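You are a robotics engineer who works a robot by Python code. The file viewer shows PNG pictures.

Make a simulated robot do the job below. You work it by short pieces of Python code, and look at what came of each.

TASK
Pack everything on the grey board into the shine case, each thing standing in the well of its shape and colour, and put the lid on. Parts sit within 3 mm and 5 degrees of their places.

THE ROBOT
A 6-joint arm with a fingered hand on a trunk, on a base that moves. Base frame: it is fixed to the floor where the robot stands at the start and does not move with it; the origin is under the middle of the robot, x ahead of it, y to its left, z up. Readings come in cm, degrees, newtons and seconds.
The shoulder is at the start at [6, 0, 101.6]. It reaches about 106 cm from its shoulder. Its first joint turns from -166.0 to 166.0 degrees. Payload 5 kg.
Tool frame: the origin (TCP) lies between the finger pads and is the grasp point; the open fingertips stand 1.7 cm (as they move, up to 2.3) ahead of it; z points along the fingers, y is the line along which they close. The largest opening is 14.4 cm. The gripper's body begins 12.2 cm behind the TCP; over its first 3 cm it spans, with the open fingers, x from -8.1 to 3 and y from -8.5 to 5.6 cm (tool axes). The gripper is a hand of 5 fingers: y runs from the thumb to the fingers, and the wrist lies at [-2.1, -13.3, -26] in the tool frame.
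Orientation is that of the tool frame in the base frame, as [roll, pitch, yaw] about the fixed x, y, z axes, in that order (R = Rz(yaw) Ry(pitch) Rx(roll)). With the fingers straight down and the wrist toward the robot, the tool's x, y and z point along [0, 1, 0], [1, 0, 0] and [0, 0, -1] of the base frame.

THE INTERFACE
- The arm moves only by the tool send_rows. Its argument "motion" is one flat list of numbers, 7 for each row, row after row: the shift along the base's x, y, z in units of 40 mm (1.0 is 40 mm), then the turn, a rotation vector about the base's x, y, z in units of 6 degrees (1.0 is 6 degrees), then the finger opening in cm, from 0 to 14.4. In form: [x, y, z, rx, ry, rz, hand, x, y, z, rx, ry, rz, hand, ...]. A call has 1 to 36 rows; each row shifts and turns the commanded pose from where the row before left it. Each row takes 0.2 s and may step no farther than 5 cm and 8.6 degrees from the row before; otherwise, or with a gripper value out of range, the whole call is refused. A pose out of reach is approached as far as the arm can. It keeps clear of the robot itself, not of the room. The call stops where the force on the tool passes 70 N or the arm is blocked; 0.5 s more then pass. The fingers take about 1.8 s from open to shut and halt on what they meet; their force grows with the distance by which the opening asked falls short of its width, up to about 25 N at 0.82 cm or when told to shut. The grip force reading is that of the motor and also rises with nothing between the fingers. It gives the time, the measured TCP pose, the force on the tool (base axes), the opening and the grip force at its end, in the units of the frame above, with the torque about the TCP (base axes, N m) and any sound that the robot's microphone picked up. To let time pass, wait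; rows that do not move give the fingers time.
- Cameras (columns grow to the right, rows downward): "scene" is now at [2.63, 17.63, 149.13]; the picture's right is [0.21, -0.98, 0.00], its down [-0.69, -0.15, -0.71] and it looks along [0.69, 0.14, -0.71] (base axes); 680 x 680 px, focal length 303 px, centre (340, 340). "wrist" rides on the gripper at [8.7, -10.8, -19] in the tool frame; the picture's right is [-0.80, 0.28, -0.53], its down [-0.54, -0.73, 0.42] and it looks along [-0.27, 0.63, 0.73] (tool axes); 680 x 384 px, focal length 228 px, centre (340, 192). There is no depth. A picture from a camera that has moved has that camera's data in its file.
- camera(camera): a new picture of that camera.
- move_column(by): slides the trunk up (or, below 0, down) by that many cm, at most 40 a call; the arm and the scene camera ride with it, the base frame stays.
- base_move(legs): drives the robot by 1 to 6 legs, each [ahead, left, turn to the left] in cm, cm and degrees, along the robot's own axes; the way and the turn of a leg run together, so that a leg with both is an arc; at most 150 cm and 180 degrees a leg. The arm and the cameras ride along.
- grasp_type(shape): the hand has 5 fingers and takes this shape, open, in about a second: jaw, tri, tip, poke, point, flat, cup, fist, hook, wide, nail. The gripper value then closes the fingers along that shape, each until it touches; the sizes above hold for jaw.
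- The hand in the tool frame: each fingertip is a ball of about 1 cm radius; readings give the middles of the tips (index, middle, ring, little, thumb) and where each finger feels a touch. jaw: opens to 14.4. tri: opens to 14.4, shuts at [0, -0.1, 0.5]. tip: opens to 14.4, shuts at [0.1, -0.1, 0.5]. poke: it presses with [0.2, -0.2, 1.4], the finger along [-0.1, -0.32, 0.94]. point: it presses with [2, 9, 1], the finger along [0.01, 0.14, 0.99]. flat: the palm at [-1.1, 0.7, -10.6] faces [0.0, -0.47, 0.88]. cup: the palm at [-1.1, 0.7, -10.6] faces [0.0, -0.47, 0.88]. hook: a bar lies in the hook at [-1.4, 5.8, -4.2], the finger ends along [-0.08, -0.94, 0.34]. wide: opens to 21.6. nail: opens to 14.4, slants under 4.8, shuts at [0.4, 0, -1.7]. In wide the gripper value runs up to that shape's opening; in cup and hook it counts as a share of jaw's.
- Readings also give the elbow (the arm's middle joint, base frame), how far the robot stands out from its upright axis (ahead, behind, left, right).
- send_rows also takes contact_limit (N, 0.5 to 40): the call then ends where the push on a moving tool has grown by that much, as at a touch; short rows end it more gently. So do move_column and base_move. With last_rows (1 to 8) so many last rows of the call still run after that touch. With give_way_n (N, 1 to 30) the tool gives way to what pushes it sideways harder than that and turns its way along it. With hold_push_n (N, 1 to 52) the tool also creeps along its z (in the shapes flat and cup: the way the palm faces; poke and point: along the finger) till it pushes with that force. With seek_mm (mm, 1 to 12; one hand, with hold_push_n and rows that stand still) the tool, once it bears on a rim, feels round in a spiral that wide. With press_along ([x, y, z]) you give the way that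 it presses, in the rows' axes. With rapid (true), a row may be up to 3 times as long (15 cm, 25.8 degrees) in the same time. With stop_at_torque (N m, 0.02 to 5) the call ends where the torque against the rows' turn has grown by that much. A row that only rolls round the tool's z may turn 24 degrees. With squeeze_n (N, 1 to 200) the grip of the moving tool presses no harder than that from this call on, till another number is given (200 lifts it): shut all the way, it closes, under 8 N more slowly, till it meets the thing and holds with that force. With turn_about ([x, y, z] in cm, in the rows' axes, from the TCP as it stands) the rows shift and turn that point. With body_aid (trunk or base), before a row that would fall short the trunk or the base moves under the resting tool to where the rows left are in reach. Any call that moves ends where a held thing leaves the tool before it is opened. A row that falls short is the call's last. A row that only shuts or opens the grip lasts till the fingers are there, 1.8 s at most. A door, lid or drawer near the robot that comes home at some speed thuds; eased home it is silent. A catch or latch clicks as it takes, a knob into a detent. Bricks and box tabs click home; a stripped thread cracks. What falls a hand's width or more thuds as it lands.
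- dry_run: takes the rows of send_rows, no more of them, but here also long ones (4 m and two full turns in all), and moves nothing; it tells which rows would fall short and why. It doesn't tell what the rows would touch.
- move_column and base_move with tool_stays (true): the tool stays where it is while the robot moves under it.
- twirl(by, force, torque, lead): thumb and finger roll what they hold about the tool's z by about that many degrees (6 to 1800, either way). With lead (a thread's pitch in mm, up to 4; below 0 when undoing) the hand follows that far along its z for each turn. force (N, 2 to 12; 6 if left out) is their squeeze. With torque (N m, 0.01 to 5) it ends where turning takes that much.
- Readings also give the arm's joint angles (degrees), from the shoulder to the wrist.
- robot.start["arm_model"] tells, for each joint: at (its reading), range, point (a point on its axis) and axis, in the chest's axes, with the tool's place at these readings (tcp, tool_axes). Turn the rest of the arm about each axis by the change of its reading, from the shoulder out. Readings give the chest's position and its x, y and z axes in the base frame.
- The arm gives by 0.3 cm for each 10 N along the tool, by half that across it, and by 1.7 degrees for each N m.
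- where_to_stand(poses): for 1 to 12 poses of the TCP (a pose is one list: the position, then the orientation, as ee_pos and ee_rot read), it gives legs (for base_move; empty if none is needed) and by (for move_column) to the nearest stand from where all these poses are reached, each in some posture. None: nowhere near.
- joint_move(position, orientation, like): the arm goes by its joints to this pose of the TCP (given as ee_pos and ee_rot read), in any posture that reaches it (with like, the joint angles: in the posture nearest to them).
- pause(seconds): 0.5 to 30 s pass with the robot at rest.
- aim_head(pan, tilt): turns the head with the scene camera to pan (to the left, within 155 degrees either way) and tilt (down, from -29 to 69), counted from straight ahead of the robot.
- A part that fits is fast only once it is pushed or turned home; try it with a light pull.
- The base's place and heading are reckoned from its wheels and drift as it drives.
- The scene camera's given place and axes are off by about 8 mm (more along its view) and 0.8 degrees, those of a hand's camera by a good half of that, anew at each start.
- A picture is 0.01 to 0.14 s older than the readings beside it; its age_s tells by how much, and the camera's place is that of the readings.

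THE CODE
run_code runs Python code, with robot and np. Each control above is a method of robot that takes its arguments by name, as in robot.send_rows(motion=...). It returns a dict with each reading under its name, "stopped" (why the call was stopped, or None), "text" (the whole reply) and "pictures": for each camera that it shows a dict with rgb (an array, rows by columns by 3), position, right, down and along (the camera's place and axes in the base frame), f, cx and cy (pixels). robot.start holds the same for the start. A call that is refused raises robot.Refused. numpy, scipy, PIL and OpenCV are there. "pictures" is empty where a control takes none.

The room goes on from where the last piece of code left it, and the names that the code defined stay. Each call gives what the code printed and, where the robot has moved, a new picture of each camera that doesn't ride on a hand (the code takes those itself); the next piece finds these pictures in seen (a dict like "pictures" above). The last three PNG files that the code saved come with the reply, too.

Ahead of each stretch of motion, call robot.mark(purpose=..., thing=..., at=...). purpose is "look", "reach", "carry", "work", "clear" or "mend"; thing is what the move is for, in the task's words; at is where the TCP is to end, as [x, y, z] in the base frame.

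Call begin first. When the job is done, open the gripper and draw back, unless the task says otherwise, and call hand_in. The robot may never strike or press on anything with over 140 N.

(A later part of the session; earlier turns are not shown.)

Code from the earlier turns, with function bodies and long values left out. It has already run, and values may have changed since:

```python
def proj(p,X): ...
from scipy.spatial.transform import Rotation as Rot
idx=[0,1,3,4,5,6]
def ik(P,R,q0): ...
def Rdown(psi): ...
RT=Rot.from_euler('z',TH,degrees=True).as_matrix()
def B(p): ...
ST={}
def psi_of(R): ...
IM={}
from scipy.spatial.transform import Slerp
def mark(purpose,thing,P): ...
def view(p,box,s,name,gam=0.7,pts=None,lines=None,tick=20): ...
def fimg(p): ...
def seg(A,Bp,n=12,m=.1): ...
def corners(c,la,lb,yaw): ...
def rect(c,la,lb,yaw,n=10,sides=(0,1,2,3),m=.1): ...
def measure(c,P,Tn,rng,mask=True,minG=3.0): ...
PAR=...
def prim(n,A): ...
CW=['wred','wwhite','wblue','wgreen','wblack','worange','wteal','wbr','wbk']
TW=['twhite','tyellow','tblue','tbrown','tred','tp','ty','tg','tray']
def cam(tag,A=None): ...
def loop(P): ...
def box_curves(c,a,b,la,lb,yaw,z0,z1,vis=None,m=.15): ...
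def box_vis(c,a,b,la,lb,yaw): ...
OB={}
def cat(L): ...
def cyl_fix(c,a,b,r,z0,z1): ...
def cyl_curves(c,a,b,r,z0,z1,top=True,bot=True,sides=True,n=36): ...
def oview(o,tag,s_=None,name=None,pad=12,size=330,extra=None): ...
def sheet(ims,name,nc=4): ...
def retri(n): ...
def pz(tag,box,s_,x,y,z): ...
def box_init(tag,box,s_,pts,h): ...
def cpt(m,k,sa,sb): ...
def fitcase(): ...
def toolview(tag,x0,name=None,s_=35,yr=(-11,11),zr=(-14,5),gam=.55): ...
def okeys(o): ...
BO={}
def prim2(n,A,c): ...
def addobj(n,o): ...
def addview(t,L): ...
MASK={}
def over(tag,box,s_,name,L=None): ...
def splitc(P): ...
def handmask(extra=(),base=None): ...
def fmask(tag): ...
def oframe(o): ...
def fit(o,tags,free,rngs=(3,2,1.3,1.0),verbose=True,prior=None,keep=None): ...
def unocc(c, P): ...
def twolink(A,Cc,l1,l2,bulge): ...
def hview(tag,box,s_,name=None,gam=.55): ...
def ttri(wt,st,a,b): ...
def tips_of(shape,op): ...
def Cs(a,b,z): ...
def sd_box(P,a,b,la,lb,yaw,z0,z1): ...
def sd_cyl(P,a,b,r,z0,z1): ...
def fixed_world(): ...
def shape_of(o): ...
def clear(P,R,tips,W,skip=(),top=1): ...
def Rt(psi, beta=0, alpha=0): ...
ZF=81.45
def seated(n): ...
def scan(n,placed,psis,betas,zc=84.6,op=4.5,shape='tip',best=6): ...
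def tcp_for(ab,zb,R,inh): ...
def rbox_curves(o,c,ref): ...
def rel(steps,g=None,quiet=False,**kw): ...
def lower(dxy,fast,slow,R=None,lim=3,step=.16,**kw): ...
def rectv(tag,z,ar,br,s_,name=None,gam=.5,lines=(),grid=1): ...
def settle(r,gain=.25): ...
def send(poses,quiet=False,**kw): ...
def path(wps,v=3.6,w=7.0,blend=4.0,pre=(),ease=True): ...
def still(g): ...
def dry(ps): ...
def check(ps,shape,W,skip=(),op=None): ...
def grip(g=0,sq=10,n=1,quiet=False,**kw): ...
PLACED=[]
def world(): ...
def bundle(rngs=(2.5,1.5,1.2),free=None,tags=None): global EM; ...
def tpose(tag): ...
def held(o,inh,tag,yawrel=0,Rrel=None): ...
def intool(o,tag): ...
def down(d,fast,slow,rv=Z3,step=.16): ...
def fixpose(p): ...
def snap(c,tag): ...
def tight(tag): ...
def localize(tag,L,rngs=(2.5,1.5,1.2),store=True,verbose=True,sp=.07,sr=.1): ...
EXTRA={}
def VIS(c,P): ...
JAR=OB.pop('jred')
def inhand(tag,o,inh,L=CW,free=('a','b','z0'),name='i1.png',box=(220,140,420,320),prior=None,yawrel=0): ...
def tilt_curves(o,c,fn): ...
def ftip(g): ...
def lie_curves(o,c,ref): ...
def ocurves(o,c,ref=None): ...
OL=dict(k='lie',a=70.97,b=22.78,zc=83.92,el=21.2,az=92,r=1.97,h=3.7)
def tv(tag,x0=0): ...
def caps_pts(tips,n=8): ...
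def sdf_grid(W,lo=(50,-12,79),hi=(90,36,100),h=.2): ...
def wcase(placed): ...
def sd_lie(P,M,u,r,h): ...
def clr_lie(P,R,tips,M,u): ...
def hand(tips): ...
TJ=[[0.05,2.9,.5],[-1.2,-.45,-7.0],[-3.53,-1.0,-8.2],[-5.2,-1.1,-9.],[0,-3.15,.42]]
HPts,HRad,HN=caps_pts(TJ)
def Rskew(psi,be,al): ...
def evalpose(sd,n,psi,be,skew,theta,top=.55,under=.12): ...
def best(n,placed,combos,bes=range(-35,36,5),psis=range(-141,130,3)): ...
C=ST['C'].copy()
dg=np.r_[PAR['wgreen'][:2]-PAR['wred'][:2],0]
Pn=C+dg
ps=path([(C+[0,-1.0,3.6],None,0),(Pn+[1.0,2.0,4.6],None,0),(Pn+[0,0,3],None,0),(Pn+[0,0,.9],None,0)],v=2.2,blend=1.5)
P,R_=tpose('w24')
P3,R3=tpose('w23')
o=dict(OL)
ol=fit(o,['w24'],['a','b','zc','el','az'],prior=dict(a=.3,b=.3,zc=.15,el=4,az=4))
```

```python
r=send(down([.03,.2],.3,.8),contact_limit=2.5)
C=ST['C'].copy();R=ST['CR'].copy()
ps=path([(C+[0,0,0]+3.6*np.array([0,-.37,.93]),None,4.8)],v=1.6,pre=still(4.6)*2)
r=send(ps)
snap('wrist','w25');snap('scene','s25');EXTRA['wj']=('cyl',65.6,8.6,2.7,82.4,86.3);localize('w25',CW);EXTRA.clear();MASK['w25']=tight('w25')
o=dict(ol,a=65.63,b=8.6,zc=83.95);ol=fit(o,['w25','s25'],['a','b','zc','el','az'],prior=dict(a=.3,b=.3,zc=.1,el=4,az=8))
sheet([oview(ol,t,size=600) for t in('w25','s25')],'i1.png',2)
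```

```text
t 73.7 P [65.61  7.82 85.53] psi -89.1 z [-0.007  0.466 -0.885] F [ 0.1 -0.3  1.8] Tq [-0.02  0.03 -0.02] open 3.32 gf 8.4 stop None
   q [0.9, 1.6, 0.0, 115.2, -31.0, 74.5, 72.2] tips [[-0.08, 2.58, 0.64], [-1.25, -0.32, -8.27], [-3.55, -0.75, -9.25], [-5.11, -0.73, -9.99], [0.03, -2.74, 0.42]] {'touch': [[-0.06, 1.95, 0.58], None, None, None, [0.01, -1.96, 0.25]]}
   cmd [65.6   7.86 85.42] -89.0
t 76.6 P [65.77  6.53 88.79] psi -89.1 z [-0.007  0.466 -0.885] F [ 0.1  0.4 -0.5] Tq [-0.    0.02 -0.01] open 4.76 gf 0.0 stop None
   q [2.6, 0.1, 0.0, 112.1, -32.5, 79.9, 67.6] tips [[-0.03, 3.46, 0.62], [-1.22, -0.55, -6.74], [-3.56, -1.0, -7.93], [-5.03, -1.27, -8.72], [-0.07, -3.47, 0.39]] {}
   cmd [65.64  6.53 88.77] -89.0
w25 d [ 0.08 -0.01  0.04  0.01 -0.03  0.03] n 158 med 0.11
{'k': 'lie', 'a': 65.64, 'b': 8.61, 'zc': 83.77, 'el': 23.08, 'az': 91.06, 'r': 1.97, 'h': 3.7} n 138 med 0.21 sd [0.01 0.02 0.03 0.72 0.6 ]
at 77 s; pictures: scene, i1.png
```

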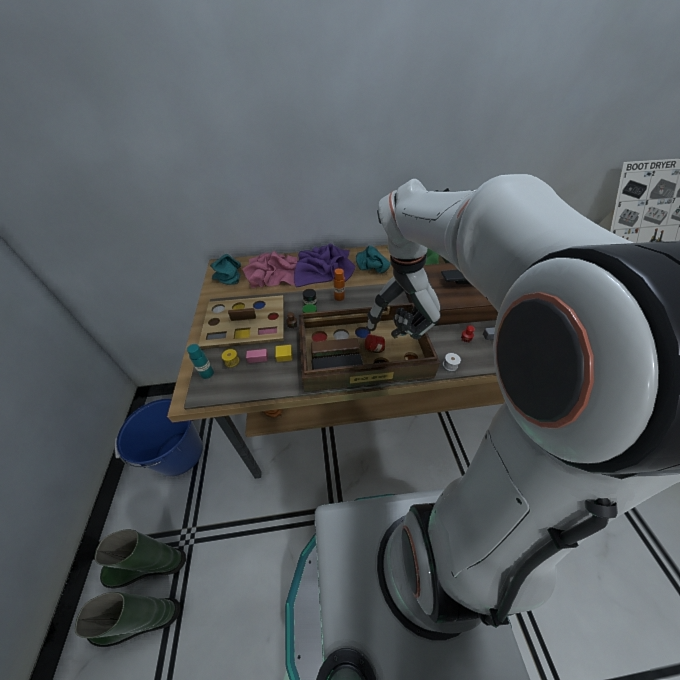

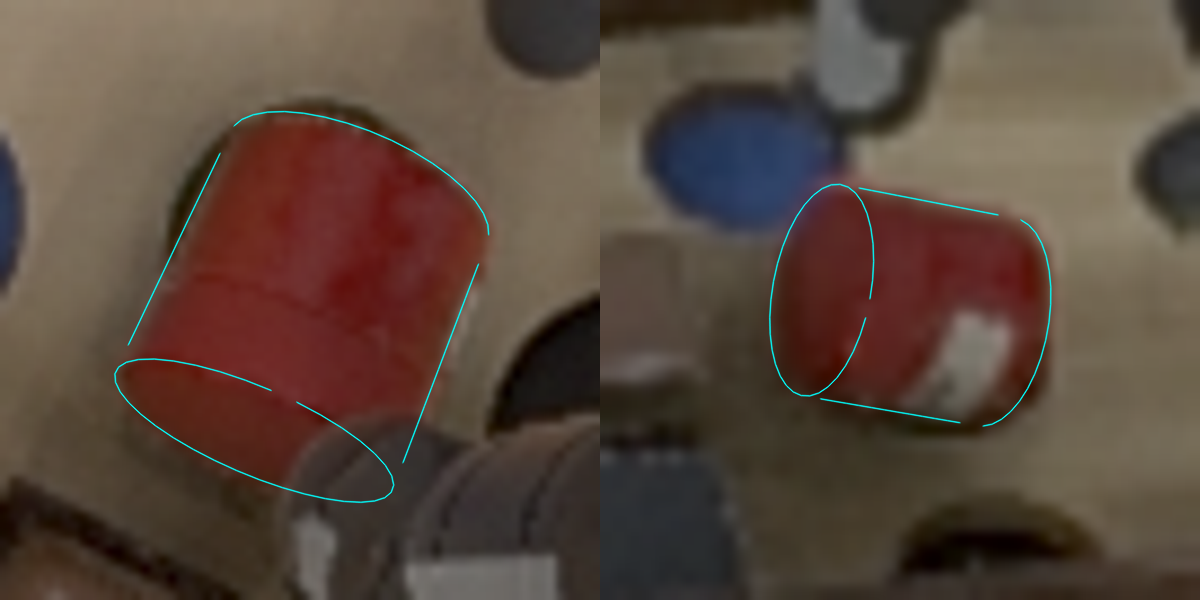

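```python
sdR=sdf_grid(wcase(['wbr','wbk']))
res=[]
for psi in range(-76,-58,2):
    for be in range(-32,-19,2):
        for sk in(0,2,4):
            res.append((round(evalpose(sdR,'wred',psi,be,sk,12,top=.6)[0],2),psi,be,sk))
res.sort(reverse=True);print(res[:8])
d,f,Pf,Rf,foot,uf=evalpose(sdR,'wred',-68,-26,3,12,top=.6);print(d,f,Pf,clear(Pf,Rf,TJ,wcase(['wbr','wbk']),top=5))
ut=Rf.T@uf;print('axis in tool',ut.round(3))
el,az=np.radians(23),np.radians(91);u=np.array([np.cos(el)*np.cos(az),np.cos(el)*np.sin(az),np.sin(el)]);M=np.array([65.64,8.62,83.92])
R0=Rt(1,41);a_=np.cross(R0@ut,u);Rg=Rot.from_rotvec(a_/np.linalg.norm(a_)*np.arcsin(np.linalg.norm(a_))).as_matrix()@R0
Pg=M+u*(1.89-.6-.15)-Rg@[0,-.05,.48];print(Pg,psi_of(Rg),Rg[:,1].round(2))
W=world();app=-Rg[:,2]*.5+np.array([0,0,.5]);app/=np.linalg.norm(app)
C=ST['C'].copy()
ps=path([([65.4,8,91.5],Rt(-50,22,14),5.2),(Pg+app*6.5,Rg,5.2),(Pg+app*4,Rg,5.2)],v=2.5,w=7.5,blend=2)
print(len(ps),check(ps,'tip',W),dry(ps))
print([clr_lie(p,R_,tips_of('tip',g),M,u) for p,R_,g in ps][::3])
print(clear(Pg,Rg,tips_of('tip',5.2),W,top=4),clr_lie(Pg,Rg,tips_of('tip',5.2),M,u))
def joints(ps,q=None):
    q=np.array(ST['r']['joint angles']) if q is None else q;out=[]
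    Rch=np.array(ST['r']['chest axes']).T;pch=np.array(ST['r']['chest position'])
    for p,R_,g in ps:
        q,e=ik(Rch.T@(B(p)-pch),Rch.T@RT@R_,q);out.append(np.r_[q[idx].round(0),round(e,1)])
    return np.array(out)
print(joints(ps+[(Pg,Rg,5)]))
```

```text
[(0.26, -68, -26, 2), (0.26, -70, -24, 4), (0.25, -66, -28, 0), (0.25, -68, -24, 2), (0.25, -70, -22, 4), (0.23, -68, -26, 4), (0.23, -70, -20, 4), (0.23, -70, -26, 4)]
0.29640073338623085 td [71.13208357 21.47002814 85.20688691] [(0.3, 'lip_left', 'td'), (0.33, 'wall_left', 'td'), (0.33, 'wbr', 'f3p'), (0.35, 'ledge_back', 'f0m'), (0.4, 'insert', 'f0d')]
axis in tool [ 0.438 -0.052 -0.898]
[65.68874077  9.98238899 84.7264406 ] -1.7618997283774138 [ 1.   -0.03 -0.02]
17 [(1.77, 'lip_right', 'f0p'), (2.42, 'wbk', 'td'), (3.82, 'lip_back', 'f0m'), (4.97, 'stop_back', 'f0p')] ['every row is in reach']
[{'f0d': 1.8, 'td': 2.65}, {'f0d': 2.8, 'td': 3.67}, {'f0d': 3.95, 'td': 4.83}, {'f0d': 3.8, 'td': 4.82}, {'f0d': 3.6, 'td': 4.66}, {'f0d': 2.94, 'td': 3.27}]
[(0.57, 'wbk', 'tp'), (0.61, 'insert', 'f0d'), (0.69, 'ledge_back', 'f0p'), (1.09, 'lip_back', 'f0p')] {'f0d': 0.76, 'td': 0.79}
[[  1.   1. 111. -35.  82.  65.   0.]
 [ -1.   2. 109. -39.  85.  61.   0.]
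 [ -3.   4. 107. -44.  88.  56.   0.]
 [ -5.   5. 105. -48.  90.  52.   0.]
 [ -8.   6. 104. -52.  92.  47.   0.]
 [-10.   7. 103. -56.  94.  43.   0.]
 [-12.   8. 102. -59.  96.  38.   0.]
 [-15.   7. 104. -62.  94.  37.   0.]
 [-18.   6. 106. -64.  91.  36.   0.]
 [-20.   5. 108. -67.  88.  35.   0.]
 [-23.   4. 111. -69.  85.  34.   0.]
 [-25.   2. 114. -72.  82.  34.   0.]
 [-27.   1. 117. -74.  79.  33.   0.]
 [-29.  -1. 120. -77.  76.  33.   0.]
 [-31.  -3. 123. -80.  72.  33.   0.]
 [-31.  -3. 126. -82.  69.  35.   0.]
 [-30.  -2. 127. -82.  68.  37.   0.]
 [-28.   0. 131. -85.  63.  44.   0.]]
at 77 s; pictures: scene
```

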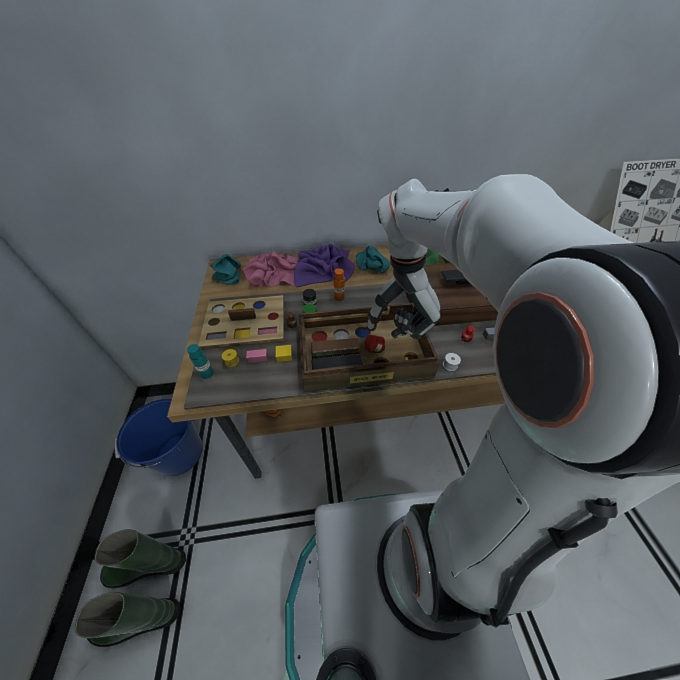

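```python
r=send(ps)
snap('wrist','w26');EXTRA['wj']=('cyl',65.6,8.6,2.7,82.4,86.3);localize('w26',CW);EXTRA.clear();MASK['w26']=tight('w26')
ol=fit(ol,['w25','s25','w26'],['a','b','zc','el','az','r','h'],prior=dict(a=.3,b=.3,zc=.2,el=4,az=8))
view(IM['w26'],(0,0,680,384),2,'i2.png',lines=[proj(cam('w26'),l[0]) for l in ocurves(ol,cam('w26'))]);
```

```text
t 81.0 P [65.77 11.37 88.53] psi -1.9 z [-0.042 -0.654 -0.755] F [ 1.  -1.3 -0.1] Tq [0.   0.   0.01] open 5.01 gf 0.0 stop None
   q [-29.7, -2.2, 0.0, 126.8, -81.6, 67.6, 36.0] tips [[0.02, 3.58, 0.62], [-1.22, -0.55, -6.74], [-3.56, -1.0, -7.93], [-5.03, -1.27, -8.72], [0.02, -3.7, 0.41]] {}
   cmd [65.77 11.38 88.49] -1.8
w26 d [-0.02  0.05  0.04  0.   -0.   -0.  ] n 130 med 0.11
{'k': 'lie', 'a': 65.62, 'b': 8.6, 'zc': 83.87, 'el': 23.08, 'az': 90.95, 'r': 1.97, 'h': 3.64} n 203 med 0.21 sd [0.01 0.01 0.01 0.42 0.39 0.01 0.03]
at 81 s; pictures: scene, i2.png
```

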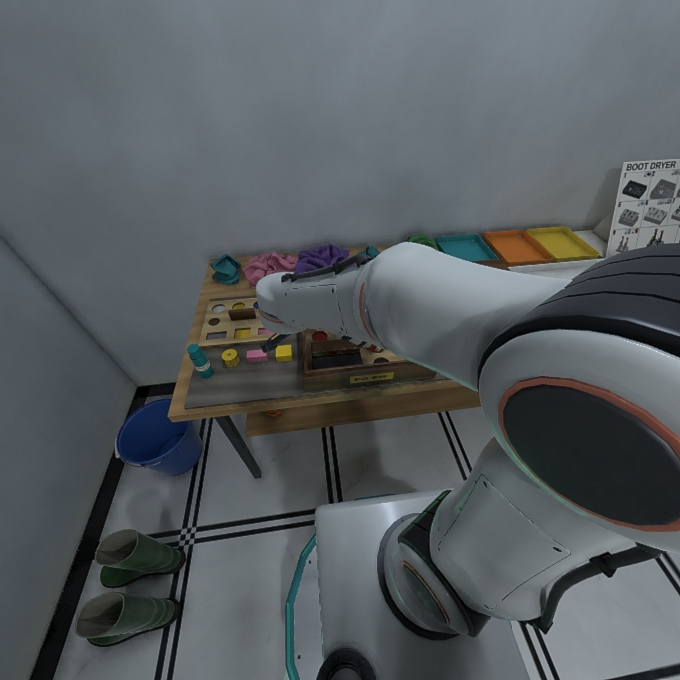

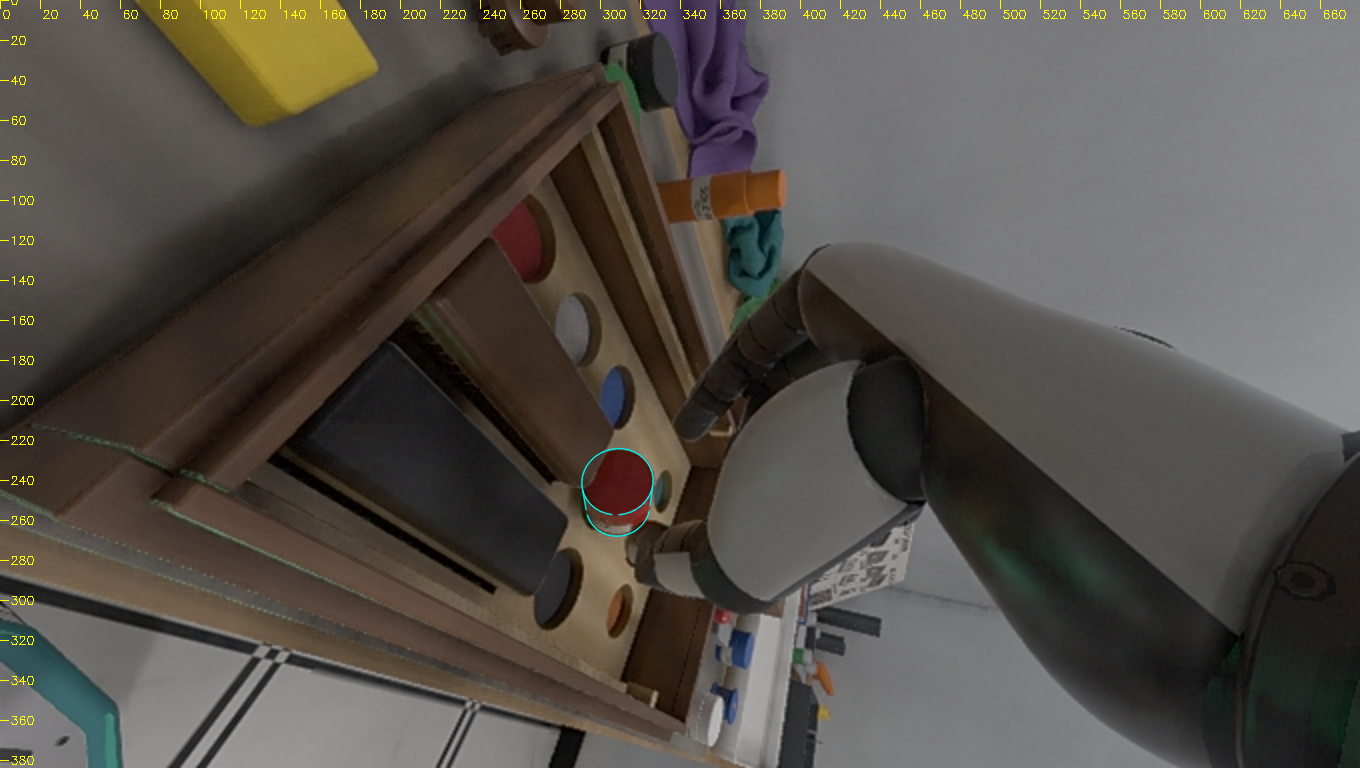

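```python
M=np.array([ol['a'],ol['b'],ol['zc']]);Pg=M+u*1.08-Rg@[0,-.05,.48]
ps=path([(Pg,Rg,5.2)],v=1.2);r=send(ps)
r=grip(0,8)
snap('wrist','w27');EXTRA['wj']=('cyl',65.6,8.6,2.7,82.4,86.3);localize('w27',CW);EXTRA.clear();MASK['w27']=tight('w27')
ol2=fit(ol,['w27'],['a','b','zc','el','az'],prior=dict(a=.2,b=.1,zc=.1,el=3,az=4))
def lie_in_tool(o,tag):
    P,R=tpose(tag);el,az=np.radians(o['el']),np.radians(o['az']);u=np.array([np.cos(el)*np.cos(az),np.cos(el)*np.sin(az),np.sin(el)])
    return (np.array([o['a'],o['b'],o['zc']])-P)@R,u@R
print(lie_in_tool(ol,'w27'),lie_in_tool(ol2,'w27'))
sheet([oview(ol2,'w27',size=700)],'i1.png',1)
```

```text
t 82.3 P [65.79  9.97 84.64] psi -2.1 z [-0.039 -0.657 -0.753] F [ 0.4 -0.1  0.4] Tq [-0.    0.03  0.01] open 5.01 gf 0.0 stop None
   q [-28.0, 0.4, 0.0, 130.7, -85.2, 63.1, 44.1] tips [[0.02, 3.58, 0.62], [-1.22, -0.55, -6.74], [-3.56, -1.0, -7.93], [-5.03, -1.27, -8.72], [0.02, -3.7, 0.41]] {}
   cmd [65.7   9.92 84.65] -1.8
t 83.8 P [65.8   9.99 84.69] psi -2.0 z [-0.037 -0.655 -0.754] F [0.5 0.3 0.6] Tq [-0.03  0.02 -0.03] open 3.44 gf 8.0 stop None
   q [-28.1, 0.3, 0.0, 130.6, -85.1, 63.1, 44.1] tips [[-0.01, 2.62, 0.55], [-1.25, -0.67, -7.66], [-3.56, -0.89, -8.68], [-5.05, -1.01, -9.49], [0.04, -3.0, 0.36]] {'touch': [[-0.01, 1.8, 0.64], None, None, None, [-0.06, -2.12, 0.38]]}
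   cmd [65.73  9.94 84.66] -1.9
w27 d [ 0.01  0.14  0.06 -0.02  0.02  0.01] n 87 med 0.15
{'k': 'lie', 'a': 65.58, 'b': 8.66, 'zc': 83.85, 'el': 24.77, 'az': 89.95, 'r': 1.97, 'h': 3.64} n 37 med 0.13 sd [0.06 0.08 0.05 0.74 1.42]
(array([-0.53985393, -0.02004535,  1.50012782]), array([ 0.43577133, -0.05514849, -0.89836629])) (array([-0.48233461, -0.06742935,  1.47814243]), array([ 0.40947643, -0.03919451, -0.91147838]))
at 84 s; pictures: scene, i1.png
```

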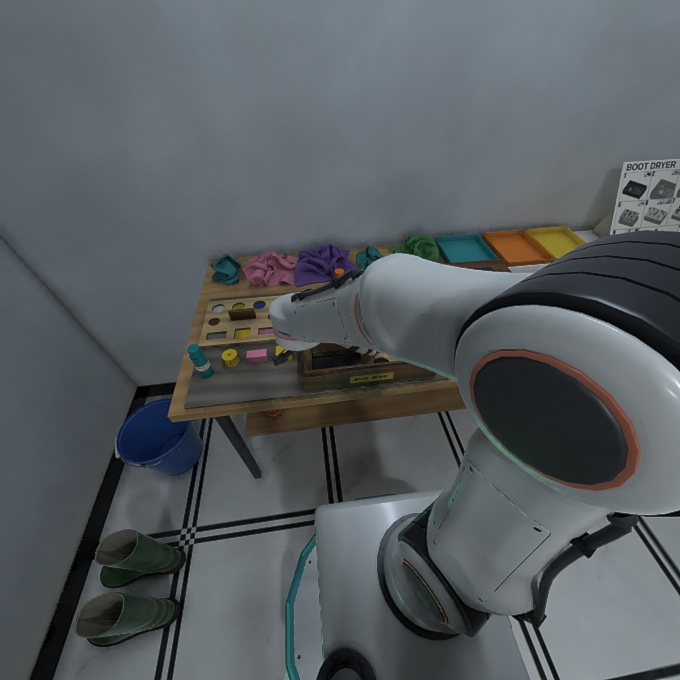

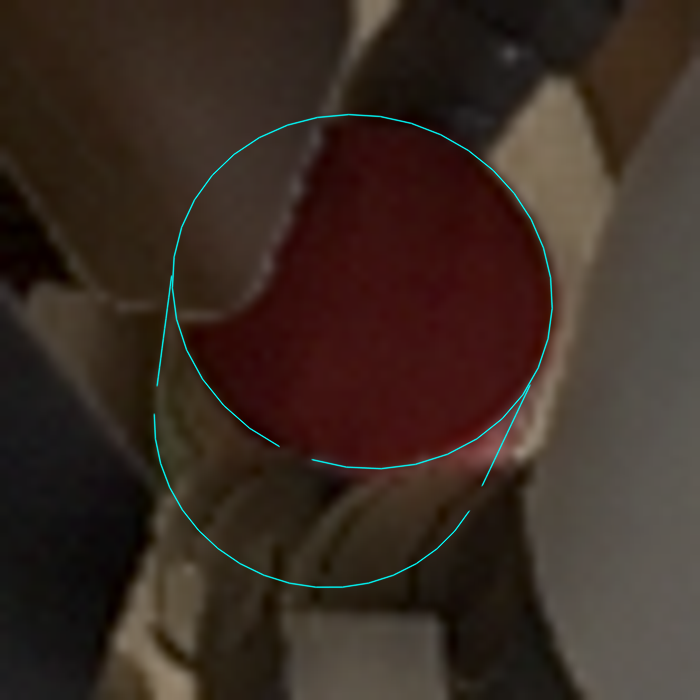

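```python
ct=np.array([-0.5,-0.09,1.49]);ut=np.array([.425,-.05,-.904]);ut/=np.linalg.norm(ut);ftl=ct-1.88*ut
a_=np.cross(Rf@ut,uf);Rf2=Rot.from_rotvec(a_/np.linalg.norm(a_)*np.arcsin(np.linalg.norm(a_))).as_matrix()@Rf
Pf2=foot-Rf2@ftl;print(foot,Pf2,Pf,clear(Pf2,Rf2,TJ,wcase(['wbr','wbk']),top=5))
C=ST['C'].copy();Ph=Pf2+uf*1.9
mark('mend','red jar',Pf2)
ps=path([(C+[0,-.3,6.5],None,0),(Pf2+uf*7.5,Rf2,0),(Ph,Rf2,0)],v=2.5,w=7.5,blend=2)
print(len(ps),check(ps,'tip',world(),op=3.6),dry(ps));print(joints(ps+[(Pf2,Rf2,0)]))
```

```text
[70.99950259 22.33647758 81.87417662] [71.16015115 21.45416612 85.19892797] [71.13208357 21.47002814 85.20688691] [(0.3, 'ledge_back', 'f0m'), (0.31, 'lip_left', 'td'), (0.34, 'wall_left', 'td'), (0.39, 'insert', 'f0d'), (0.42, 'wbr', 'f3p')]
19 [(0.41, 'ledge_back', 'f0d'), (0.85, 'lip_back', 'f0d'), (1.1, 'wbk', 'tp'), (4.71, 'wbr', 'td')] ['every row is in reach']
[[-28.  -1. 130. -84.  64.  41.   0.]
 [-28.  -4. 129. -82.  66.  36.   0.]
 [-28.  -5. 127. -81.  68.  32.   0.]
 [-27.  -5. 125. -78.  69.  35.   0.]
 [-27.  -5. 123. -75.  69.  39.   0.]
 [-26.  -4. 121. -73.  69.  43.   0.]
 [-25.  -4. 120. -70.  69.  48.   0.]
 [-24.  -4. 118. -67.  69.  52.   0.]
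 [-23.  -4. 118. -64.  69.  57.   0.]
 [-23.  -4. 117. -62.  68.  63.   0.]
 [-22.  -4. 117. -59.  67.  68.   0.]
 [-21.  -4. 117. -56.  66.  74.   0.]
 [-21.  -5. 117. -54.  64.  80.   0.]
 [-21.  -5. 117. -51.  62.  86.   0.]
 [-20.  -6. 118. -49.  60.  93.   0.]
 [-20.  -6. 119. -47.  58. 100.   0.]
 [-21.  -5. 121. -47.  55. 105.   0.]
 [-22.  -4. 123. -48.  52. 109.   0.]
 [-22.  -3. 124. -49.  50. 111.   0.]
 [-23.  -1. 125. -50.  48. 115.   0.]]
at 84 s; pictures: scene
```

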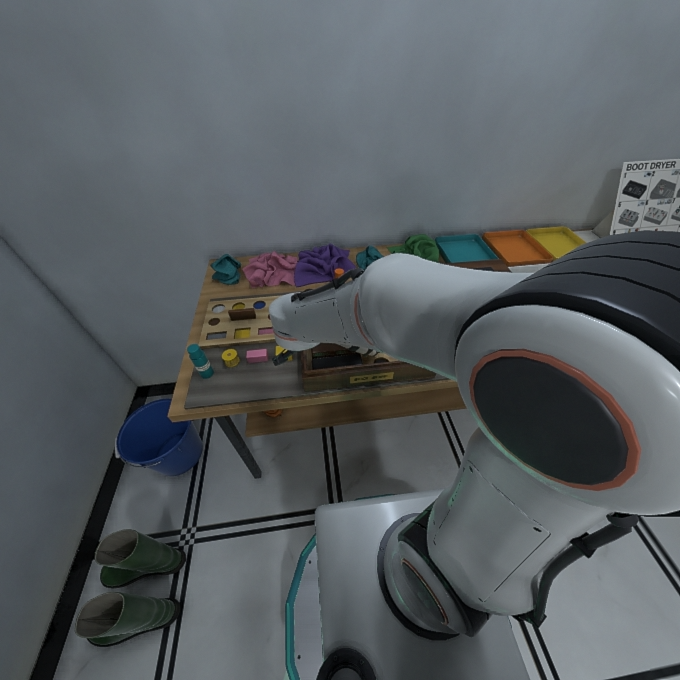

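```python
r=send(ps)
snap('wrist','w28');snap('scene','s28')
def lie_held(tag,ct,ut,r_=1.97,h=3.68):
    P,R=tpose(tag);M=P+R@ct;u=R@ut
    return dict(k='lie',a=M[0],b=M[1],zc=M[2],el=float(np.degrees(np.arcsin(u[2]))),az=float(np.degrees(np.arctan2(u[1],u[0]))),r=r_,h=h)
def up_held(tag,ftl,ut,o):
    P,R=tpose(tag);F=P+R@ftl;u=R@ut;ax=np.cross([0,0,1],u);rv=np.degrees(ax/np.linalg.norm(ax)*np.arccos(u[2]))
    return dict(o,a=F[0],b=F[1],z0=F[2],ta=float(rv[0]),tb=float(rv[1]))
JM=dict(JAR,h=3.72,r=1.98)
oh=up_held('w28',ftl,ut,JM);EXTRA['wj']=('cyl',oh['a'],oh['b']-.4,2.5,oh['z0'],oh['z0']+4);localize('w28',CW+['jblack']);EXTRA.clear();MASK['w28']=tight('w28')
oh=up_held('w28',ftl,ut,JM);print(oh)
of=fit(oh,['w28'],['a','b','z0','ta','tb'],prior=dict(a=.2,b=.2,z0=.15,ta=3,tb=3))
sheet([oview(o_,t,size=600,extra=[(proj(cam(t),loop(prim('wred',PAR)[0])),(255,255,0))]) for t in('w28','s28') for o_ in(oh,of)],'i1.png',2)
```

```text
t 88.1 P [71.39 21.08 87.03] psi -67.8 z [ 0.305  0.374 -0.876] F [-0.4 -0.4 -0.5] Tq [-0.    0.03  0.04] open 3.4 gf 8.8 stop None
   q [-21.9, -2.8, 0.0, 123.8, -48.6, 50.1, 110.9] tips [[-0.01, 2.62, 0.55], [-1.1, -0.28, -8.28], [-3.5, -0.64, -9.33], [-5.26, -0.78, -10.07], [-0.11, -3.0, 0.43]] {'touch': [[-0.02, 1.81, 0.59], None, None, None, [-0.11, -2.05, 0.4]]}
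   cmd [71.33 21.09 87.05] -68.0
w28 d [-0.03  0.03  0.01  0.    0.01  0.08] n 85 med 0.21
{'k': 'jar', 'a': np.float64(71.20673681063491), 'b': np.float64(21.912362320823455), 'r': 1.98, 'h': 3.72, 'z0': np.float64(83.67610007344186), 'ta': 10.879080961219465, 'tb': 4.62782735746737}
{'k': 'jar', 'a': 71.15, 'b': 21.87, 'r': 1.98, 'h': 3.72, 'z0': 83.41, 'ta': 13.0, 'tb': 2.52} n 35 med 0.08 sd [0.08 0.08 0.19 1.   1.06]
at 88 s; pictures: scene, i1.png
```

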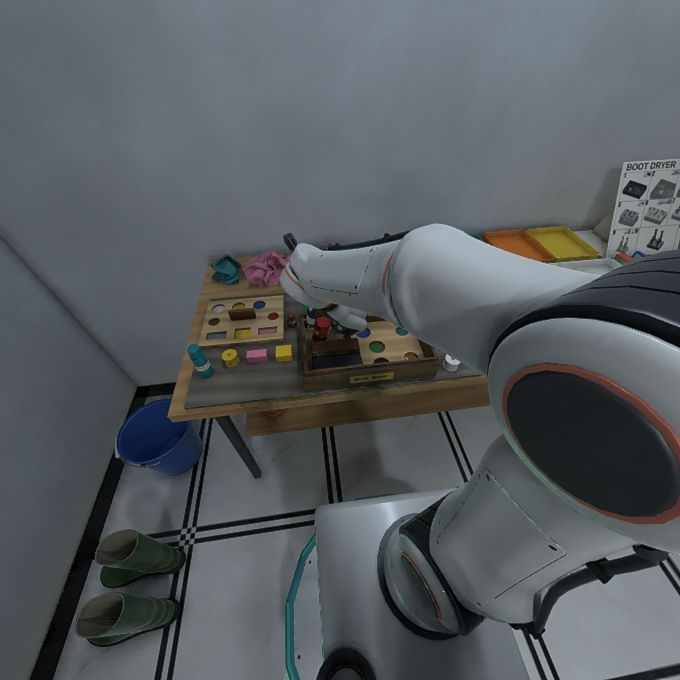

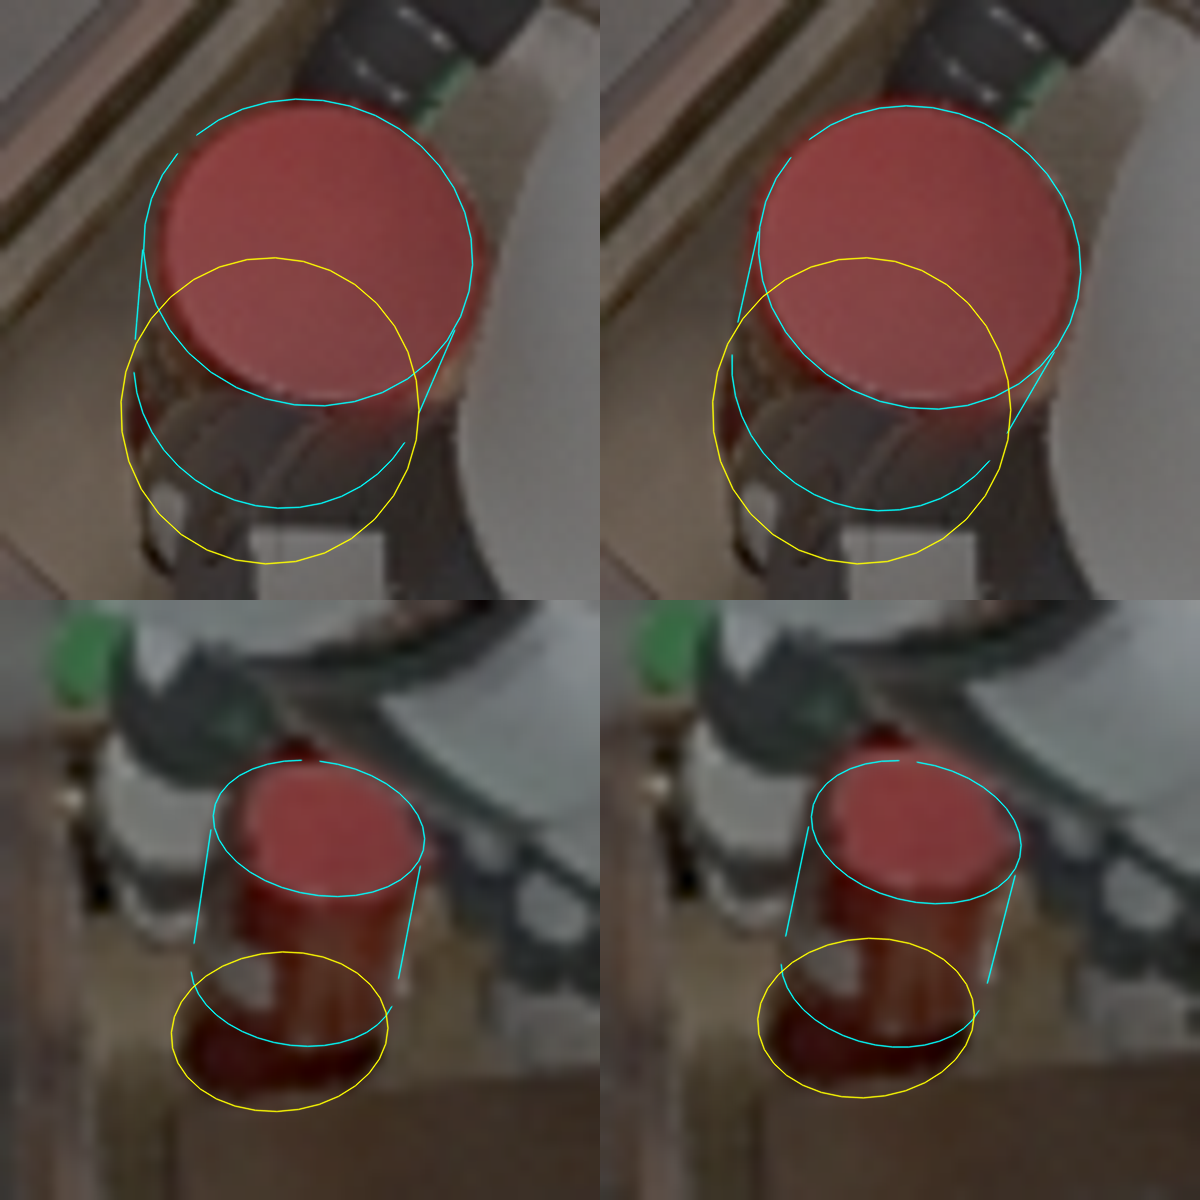

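```python
def hand_vis(tag):
    """keeps points that the modelled hand doesn't hide"""
    def keep(c,P):
        p=IM[c['tag']];Pt,Rt_=tpose(tag);pts,rad,nm=caps_pts(p['r']['fingertips'],10);Wp=(pts@Rt_.T+Pt).reshape(-1,3);rr=np.repeat(rad[:,0],10)+.12
        k=np.repeat([n!='cam' for n in nm],10)
        if c['cam']=='wrist': k&=np.repeat([n[:2] in('f0','td','tp') for n in nm],10)
        Wp,rr=Wp[k],rr[k]
        D=c['position']-P;D/=np.linalg.norm(D,axis=1)[:,None];V=Wp[None]-P[:,None];t=(V*D[:,None]).sum(-1)
        return ~((t>0.3)&(np.linalg.norm(V-t[...,None]*D[:,None],axis=-1)<rr)).any(1)
    return keep
localize('s28',['wgreen','wteal','tp','ty','tg','twhite','tbrown','tray'],sp=.05,sr=.1)
of=fit(oh,['w28','s28'],['a','b','z0','ta','tb','r'],prior=dict(a=.25,b=.25,z0=.2,ta=4,tb=4),keep=hand_vis('w28'))
O,Ro=oframe(of);P,R_=tpose('w28');print('foot',((O-P)@R_).round(2),'axis',(Ro[:,2]@R_).round(3),'pinch point',((O+Ro[:,2]*2.98-P)@R_).round(2))
sheet([oview(of,t,size=700,extra=[(proj(cam(t),loop(prim('wred',PAR)[0])),(255,255,0))]) for t in('w28','s28')]+[view(IM['s28'],(305,308,345,348),17.5,None,.45,tick=0)],'i1.png',3)
```

```text
s28 d [ 0.01  0.   -0.01  0.03  0.01 -0.01] n 262 med 0.13
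{'k': 'jar', 'a': 71.13, 'b': 21.97, 'r': 1.94, 'h': 3.72, 'z0': 83.76, 'ta': 13.18, 'tb': 2.46} n 87 med 0.20 sd [0.06 0.04 0.04 0.78 0.9  0.01]
foot [-1.32 -0.1   3.11] axis [ 0.38  -0.027 -0.925] pinch point [-0.19 -0.18  0.36]
at 88 s; pictures: none, as the robot has not moved
```

```python
uj=Ro[:,2];C=ST['C'].copy();R=ST['CR'].copy();ps=[]
for s_ in(.4,.75,.95,1.1,1.25,1.4,1.55,1.7,1.85,2.0,2.15):
    ps.append((C-uj*s_+np.array([-.03,0,0])+np.array([0,-.1,0])*np.clip((s_-1.1)/.5,0,1),R,0))
r=send(ps,contact_limit=2.5)
snap('wrist','w29');snap('scene','s29');ftl=(O-P)@R_;ut=Ro[:,2]@R_
oh=up_held('w29',ftl,ut,JM);EXTRA['wj']=('cyl',oh['a'],oh['b']-.4,2.5,oh['z0'],oh['z0']+4);localize('w29',CW+['jblack']);EXTRA.clear();MASK['w29']=tight('w29')
oh=up_held('w29',ftl,ut,JM);print(oh)
sheet([oview(oh,t,size=560,extra=[(proj(cam(t),loop(prim('wred',PAR)[0])),(255,255,0))]) for t in('w29','s29')]+[view(IM['s29'],(305,310,345,350),14,None,.45,tick=0)],'i1.png',3)
```

```text
t 91.1 P [71.32 21.43 85.13] psi -67.9 z [ 0.306  0.373 -0.876] F [0.7 0.7 0.7] Tq [ 0.02  0.02 -0.01] open 3.45 gf 8.7 stop stopped in row 11: the force on the tool changed by as much as was asked; the commanded pose now lies on the row's line, as far along as the tool got
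   q [-22.3, -1.3, 0.0, 125.0, -49.8, 47.8, 114.4] tips [[-0.01, 2.62, 0.55], [-1.1, -0.28, -8.28], [-3.5, -0.64, -9.33], [-5.26, -0.78, -10.07], [-0.04, -3.04, 0.37]] {'touch': [[0.04, 1.77, 0.7], None, None, None, [0.05, -2.01, 0.37]]}
   cmd [71.22 21.43 85.13] -68.0
w29 d [-0.14 -0.13 -0.06 -0.01  0.04 -0.15] n 81 med 0.24
{'k': 'jar', 'a': np.float64(70.98645390970444), 'b': np.float64(22.354247996948732), 'r': 1.98, 'h': 3.72, 'z0': np.float64(81.89245338166319), 'ta': 13.34825203243059, 'tb': 2.583618120235053}
at 91 s; pictures: scene, i1.png
```

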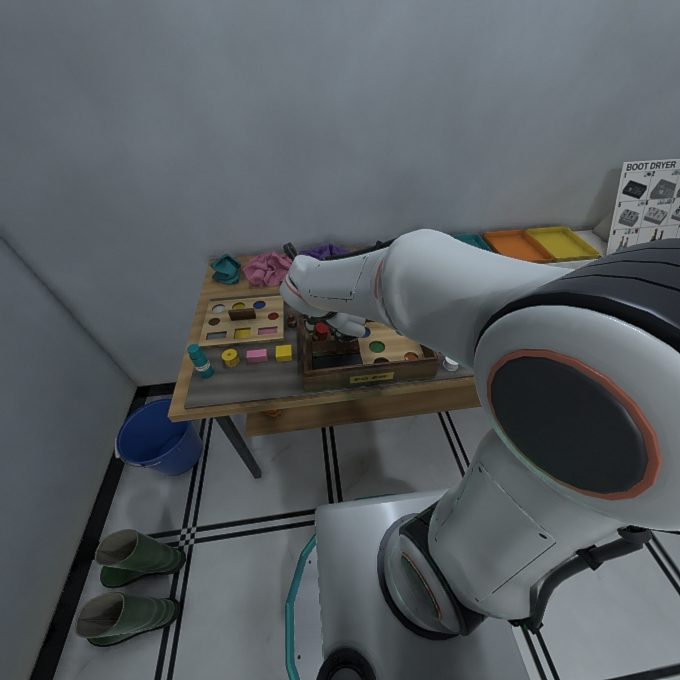

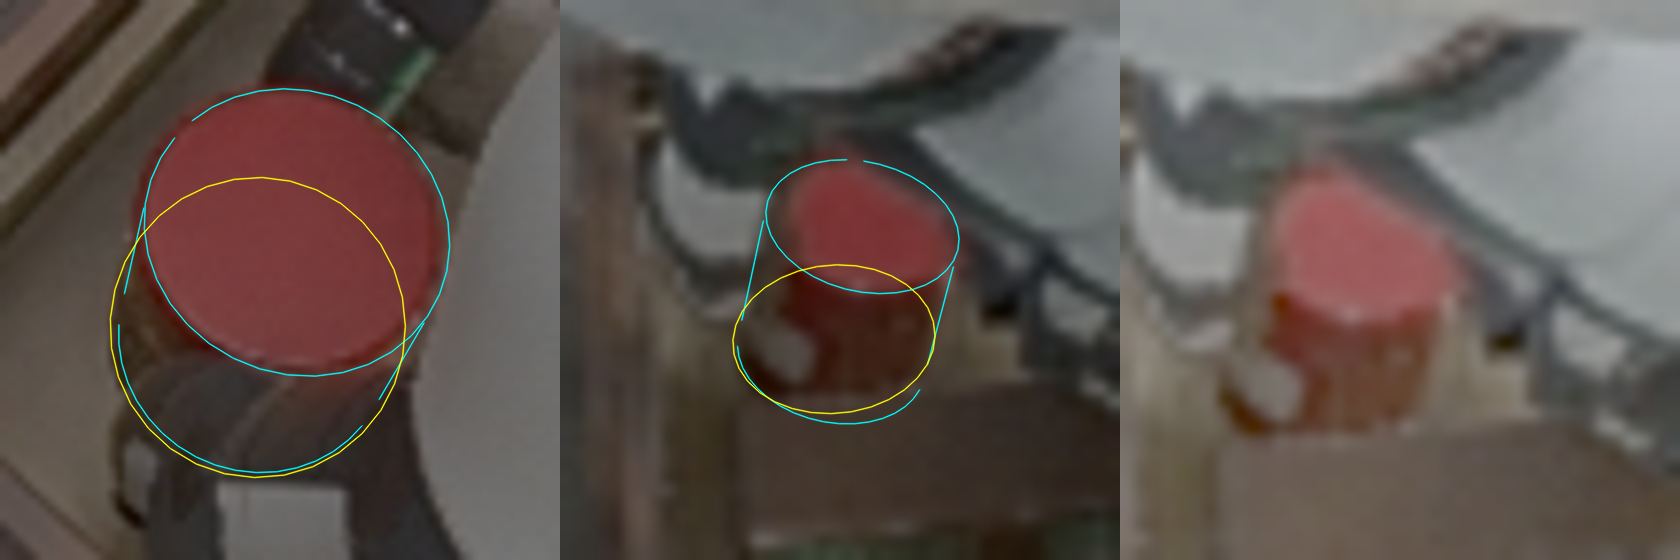

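```python
O,Ro=oframe(oh);uj=Ro[:,2];hd=uj.copy();hd[2]=0;hd/=np.linalg.norm(hd);ax=np.cross(uj,[0,0,1]);ax/=np.linalg.norm(ax)
C=ST['C'].copy();R=ST['CR'].copy();piv=C+R@ftl+2*(hd*np.cos(.24)-np.array([0,0,np.sin(.24)]));ps=[]
for an in(1.3,2.6,4):
    Q=Rot.from_rotvec(ax*np.radians(an)).as_matrix();ps.append((piv+Q@(C-piv)+hd*.03*an+[0,0,-.01*an],Q@R,0))
print([clear(p,R_,tips_of('tip',3.55),world()) for p,R_,g in ps])
r=send(ps,contact_limit=4)
```

```text
[(0.27, 'insert', 'f0d'), (0.29, 'insert', 'f0d'), (0.15, 'lip_left', 'tp')]
t 92.1 P [71.18 21.51 85.03] psi -68.4 z [ 0.324  0.311 -0.894] F [0.2 0.7 1.7] Tq [ 0.04 -0.02  0.  ] open 3.45 gf 8.0 stop None
   q [-25.1, -0.3, 0.0, 124.8, -56.4, 51.3, 119.0] tips [[0.01, 2.53, 0.61], [-1.1, -0.28, -8.28], [-3.5, -0.64, -9.33], [-5.26, -0.78, -10.07], [0.09, -3.01, 0.33]] {'touch': [[0.0, 1.89, 0.59], None, None, None, [0.17, -2.19, 0.41]]}
   cmd [71.19 21.55 85.02] -68.2
at 92 s; pictures: scene
```

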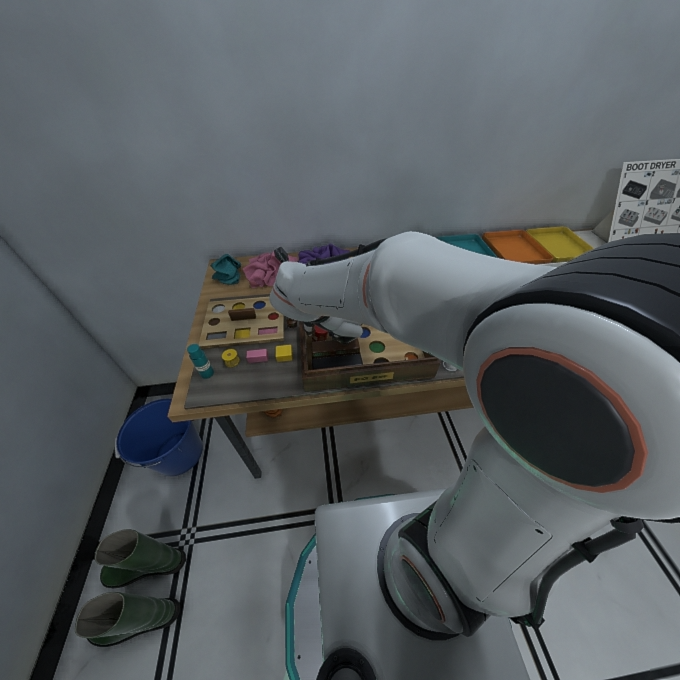

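```python
C=ST['C'].copy();R=ST['CR'].copy();g=4.05
mark('clear','red jar',C+[0,-.5,4.5])
ps=[(C,R,g),(C+[0,0,.15],R,g),(C+[0,0,.5],R,g),(C+[0,0,1.0],R,g),(C+[-.05,-.05,1.7],R,g),(C+[-.2,-.2,2.8],R,g),(C+[-.5,-.5,4.0],R,g),(C+[-.7,-.7,4.6],R,g)]
print([clear(p,R_,tips_of('tip',g),world()) for p,R_,g in ps])
r=send(ps)
snap('wrist','w30');snap('scene','s30');EXTRA['wj']=seated('wred');localize('w30',CW+['jblack']);EXTRA.clear();MASK['w30']=tight('w30')
def seat(n,o,z=None): return dict(o,a=float(PAR[n][0]),b=float(PAR[n][1]),z0=z or ZF,ta=0,tb=0)
os_=seat('wred',JM)
sheet([oview(os_,t,size=700) for t in('w30','s30')],'i1.png',2)
```

```text
[(0.01, 'lip_left', 'tp'), (0.05, 'lip_left', 'tp'), (0.11, 'lip_left', 'td'), (0.16, 'lip_left', 'td'), (0.28, 'lip_left', 'td'), (0.58, 'lip_left', 'td'), (1.44, 'lip_left', 'td'), (1.83, 'lip_back', 'f0d')]
t 94.6 P [70.41 20.88 89.65] psi -68.2 z [ 0.322  0.314 -0.893] F [ 0.2  0.  -0.7] Tq [-0.03 -0.    0.03] open 4.19 gf 0.1 stop None
   q [-24.6, -5.3, 0.0, 123.1, -53.9, 57.1, 110.8] tips [[0.14, 3.11, 0.64], [-1.25, -0.44, -7.19], [-3.51, -0.9, -8.35], [-5.25, -1.15, -9.23], [0.07, -3.21, 0.43]] {}
   cmd [70.47 20.86 89.63] -68.2
w30 d [-0.02 -0.09  0.02 -0.02  0.    0.02] n 97 med 0.17
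at 95 s; pictures: scene, i1.png
```

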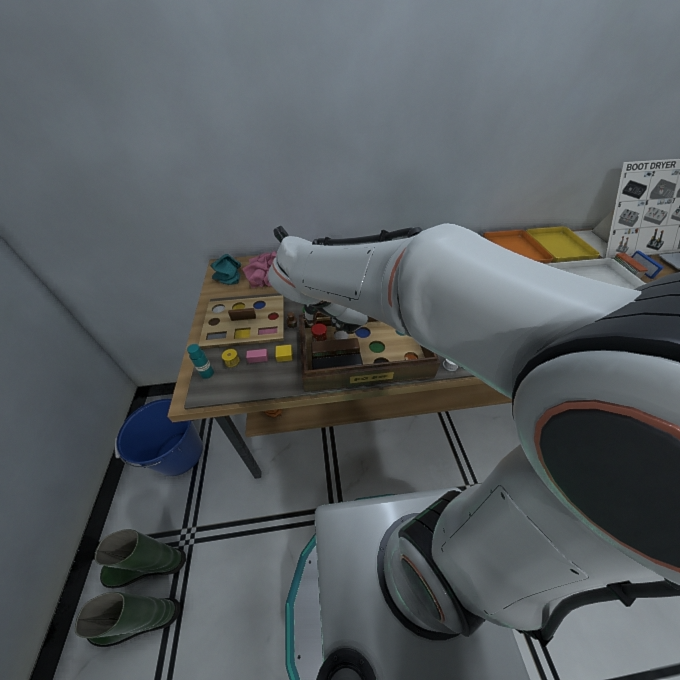

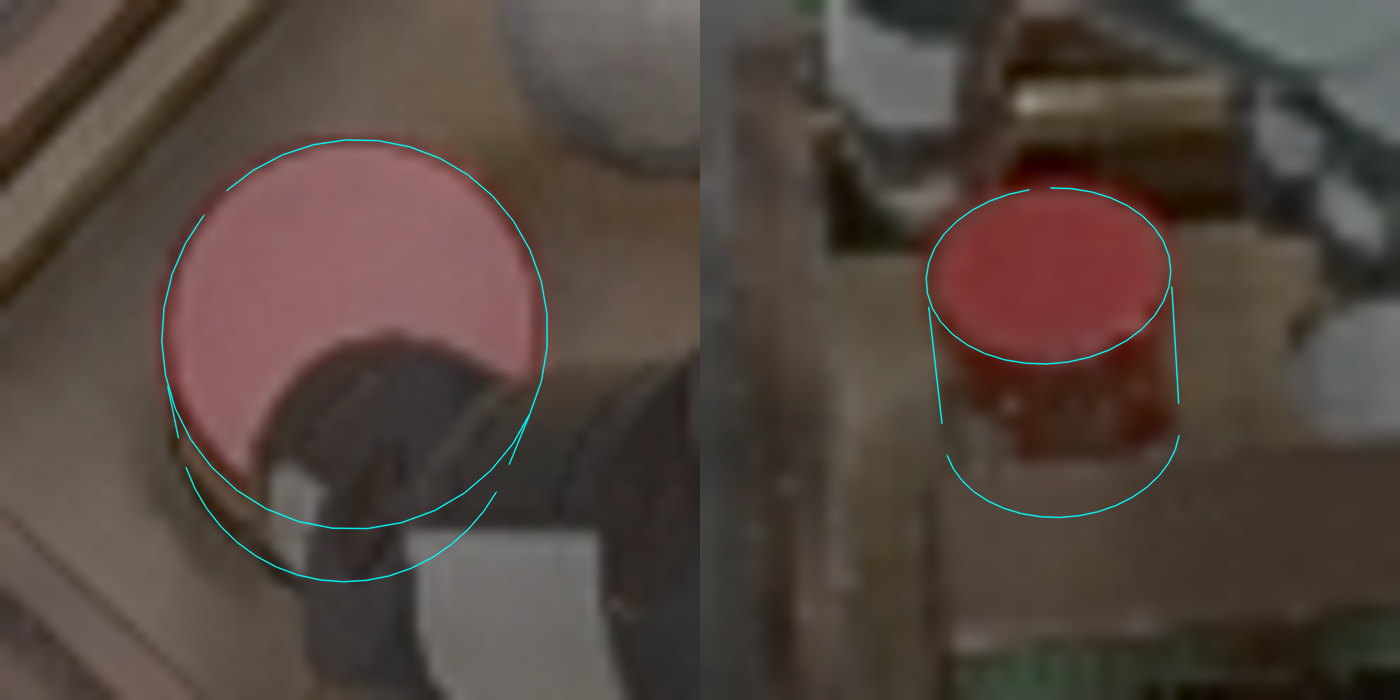

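```python
PLACED.append('wred');NT=[30]
def nsnap(c='wrist'):
    NT[0]+=1;t=c[0]+str(NT[0]);snap(c,t);return t
def refs():
    return [n for n in CW if n not in PLACED or n in('wbr','wbk')]+[n for n in TW if not ST.get('trayin')]+[n for n in('swhite','jblack') if n in OB and n in BO]
def approach(name,label,psi,z,g,via=(),zt=93.5,hov=4.2,Rg=None,dxy=(0,0),run=True,shape='tip',w=7.5):
    o=OB[name];Rg=Rdown(psi) if Rg is None else Rg;P=np.array([o['a']+dxy[0],o['b']+dxy[1],z]);C=ST['C'].copy()
    mark('reach',label,P);d=P[:2]-C[:2];d/=np.linalg.norm(d)
    wps=list(via) or [(np.r_[C[:2]+2.5*d,max(zt,C[2])],Slerp([0,1],Rot.from_matrix([ST['CR'],Rg]))(.1).as_matrix(),g)]
    ps=path(wps+[(np.r_[P[:2]-1.5*d,zt],Rg,g),(P+[0,0,hov],Rg,g)],blend=3,w=w)
    ps=[(p,R,g) for p,R,_ in ps]
    print(len(ps),check(ps,shape,world()),dry(ps),'at grip',clear(P,Rg,tips_of(shape,g),world(),top=3))
    if not run: return ps
    r=send(ps);t=nsnap();localize(t,refs());MASK[t]=tight(t)
    fr=['a','b']+(['yaw'] if o['k']=='rbox' else [])
    of=fit(o,[t],fr,keep=hand_vis(t));print('moved by',np.round([of[k]-o[k] for k in fr],2));sheet([oview(of,t,size=560,pad=40)],'i1.png',1);return of
def take(name,P,R,g,sq=8):
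    o=OB.pop(name);r=send(path([(P,R,g)],v=1.8),quiet=True);r=grip(0,sq)
    t=nsnap();EXTRA['wj']=shape_of(o);localize(t,refs());EXTRA.clear();MASK[t]=tight(t)
    of=fit(o,[t],['a','b']+(['yaw'] if o['k']=='rbox' else []),keep=hand_vis(t));ftl,Rr=intool(of,t);print('in hand',ftl.round(2),Rr[:,2].round(3))
    tc=r.get('touch');
    if tc and tc[0] and tc[4]: print('touch middle',np.round((np.array(tc[0])+tc[4])/2,2),'width %.2f'%(tc[0][1]-tc[4][1]))
    sheet([oview(of,t,size=560,pad=20)],'i2.png',1);HELD.clear();HELD.update(o=of,f=ftl,R=Rr);return of
HELD={}
of=approach('jwhite','white jar',-80,84.4,5.2,via=[([68.5,17,93.5],Rt(-70,-20,12),5.2)])
```

```text
16 [(2.24, 'lip_back', 'f0d'), (2.68, 'jwhite', 'f0d'), (3.77, 'lip_right', 'f0d'), (7.02, 'stop_back', 'f0d')] ['every row is in reach'] at grip [(0.73, 'jwhite', 'f0d'), (1.75, 'board', 'f0d'), (3.61, 'sblue', 'f0m')]
t 99.0 P [ 58.64 -23.01  88.63] psi -80.2 z [-0.001  0.003 -1.   ] F [0.9 0.1 0. ] Tq [-0.    0.05 -0.02] open 5.11 gf 0.0 stop None
   q [28.2, -5.6, 0.0, 123.1, -55.4, 53.5, 63.1] tips [[0.1, 3.49, 0.64], [-1.2, -0.56, -6.76], [-3.51, -1.05, -7.92], [-5.08, -1.17, -8.82], [0.03, -3.7, 0.45]] {}
   cmd [ 58.54 -22.92  88.61] -80.0
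w31 d [ 0.15 -0.06 -0.03 -0.03 -0.04 -0.07] n 30 med 0.22
{'k': 'jar', 'a': 58.45, 'b': -22.88, 'r': 1.98, 'h': 3.69, 'z0': 80.8} n 48 med 0.13 sd [0.01 0.01]
moved by [-0.05  0.01]
at 99 s; pictures: scene, i1.png
```

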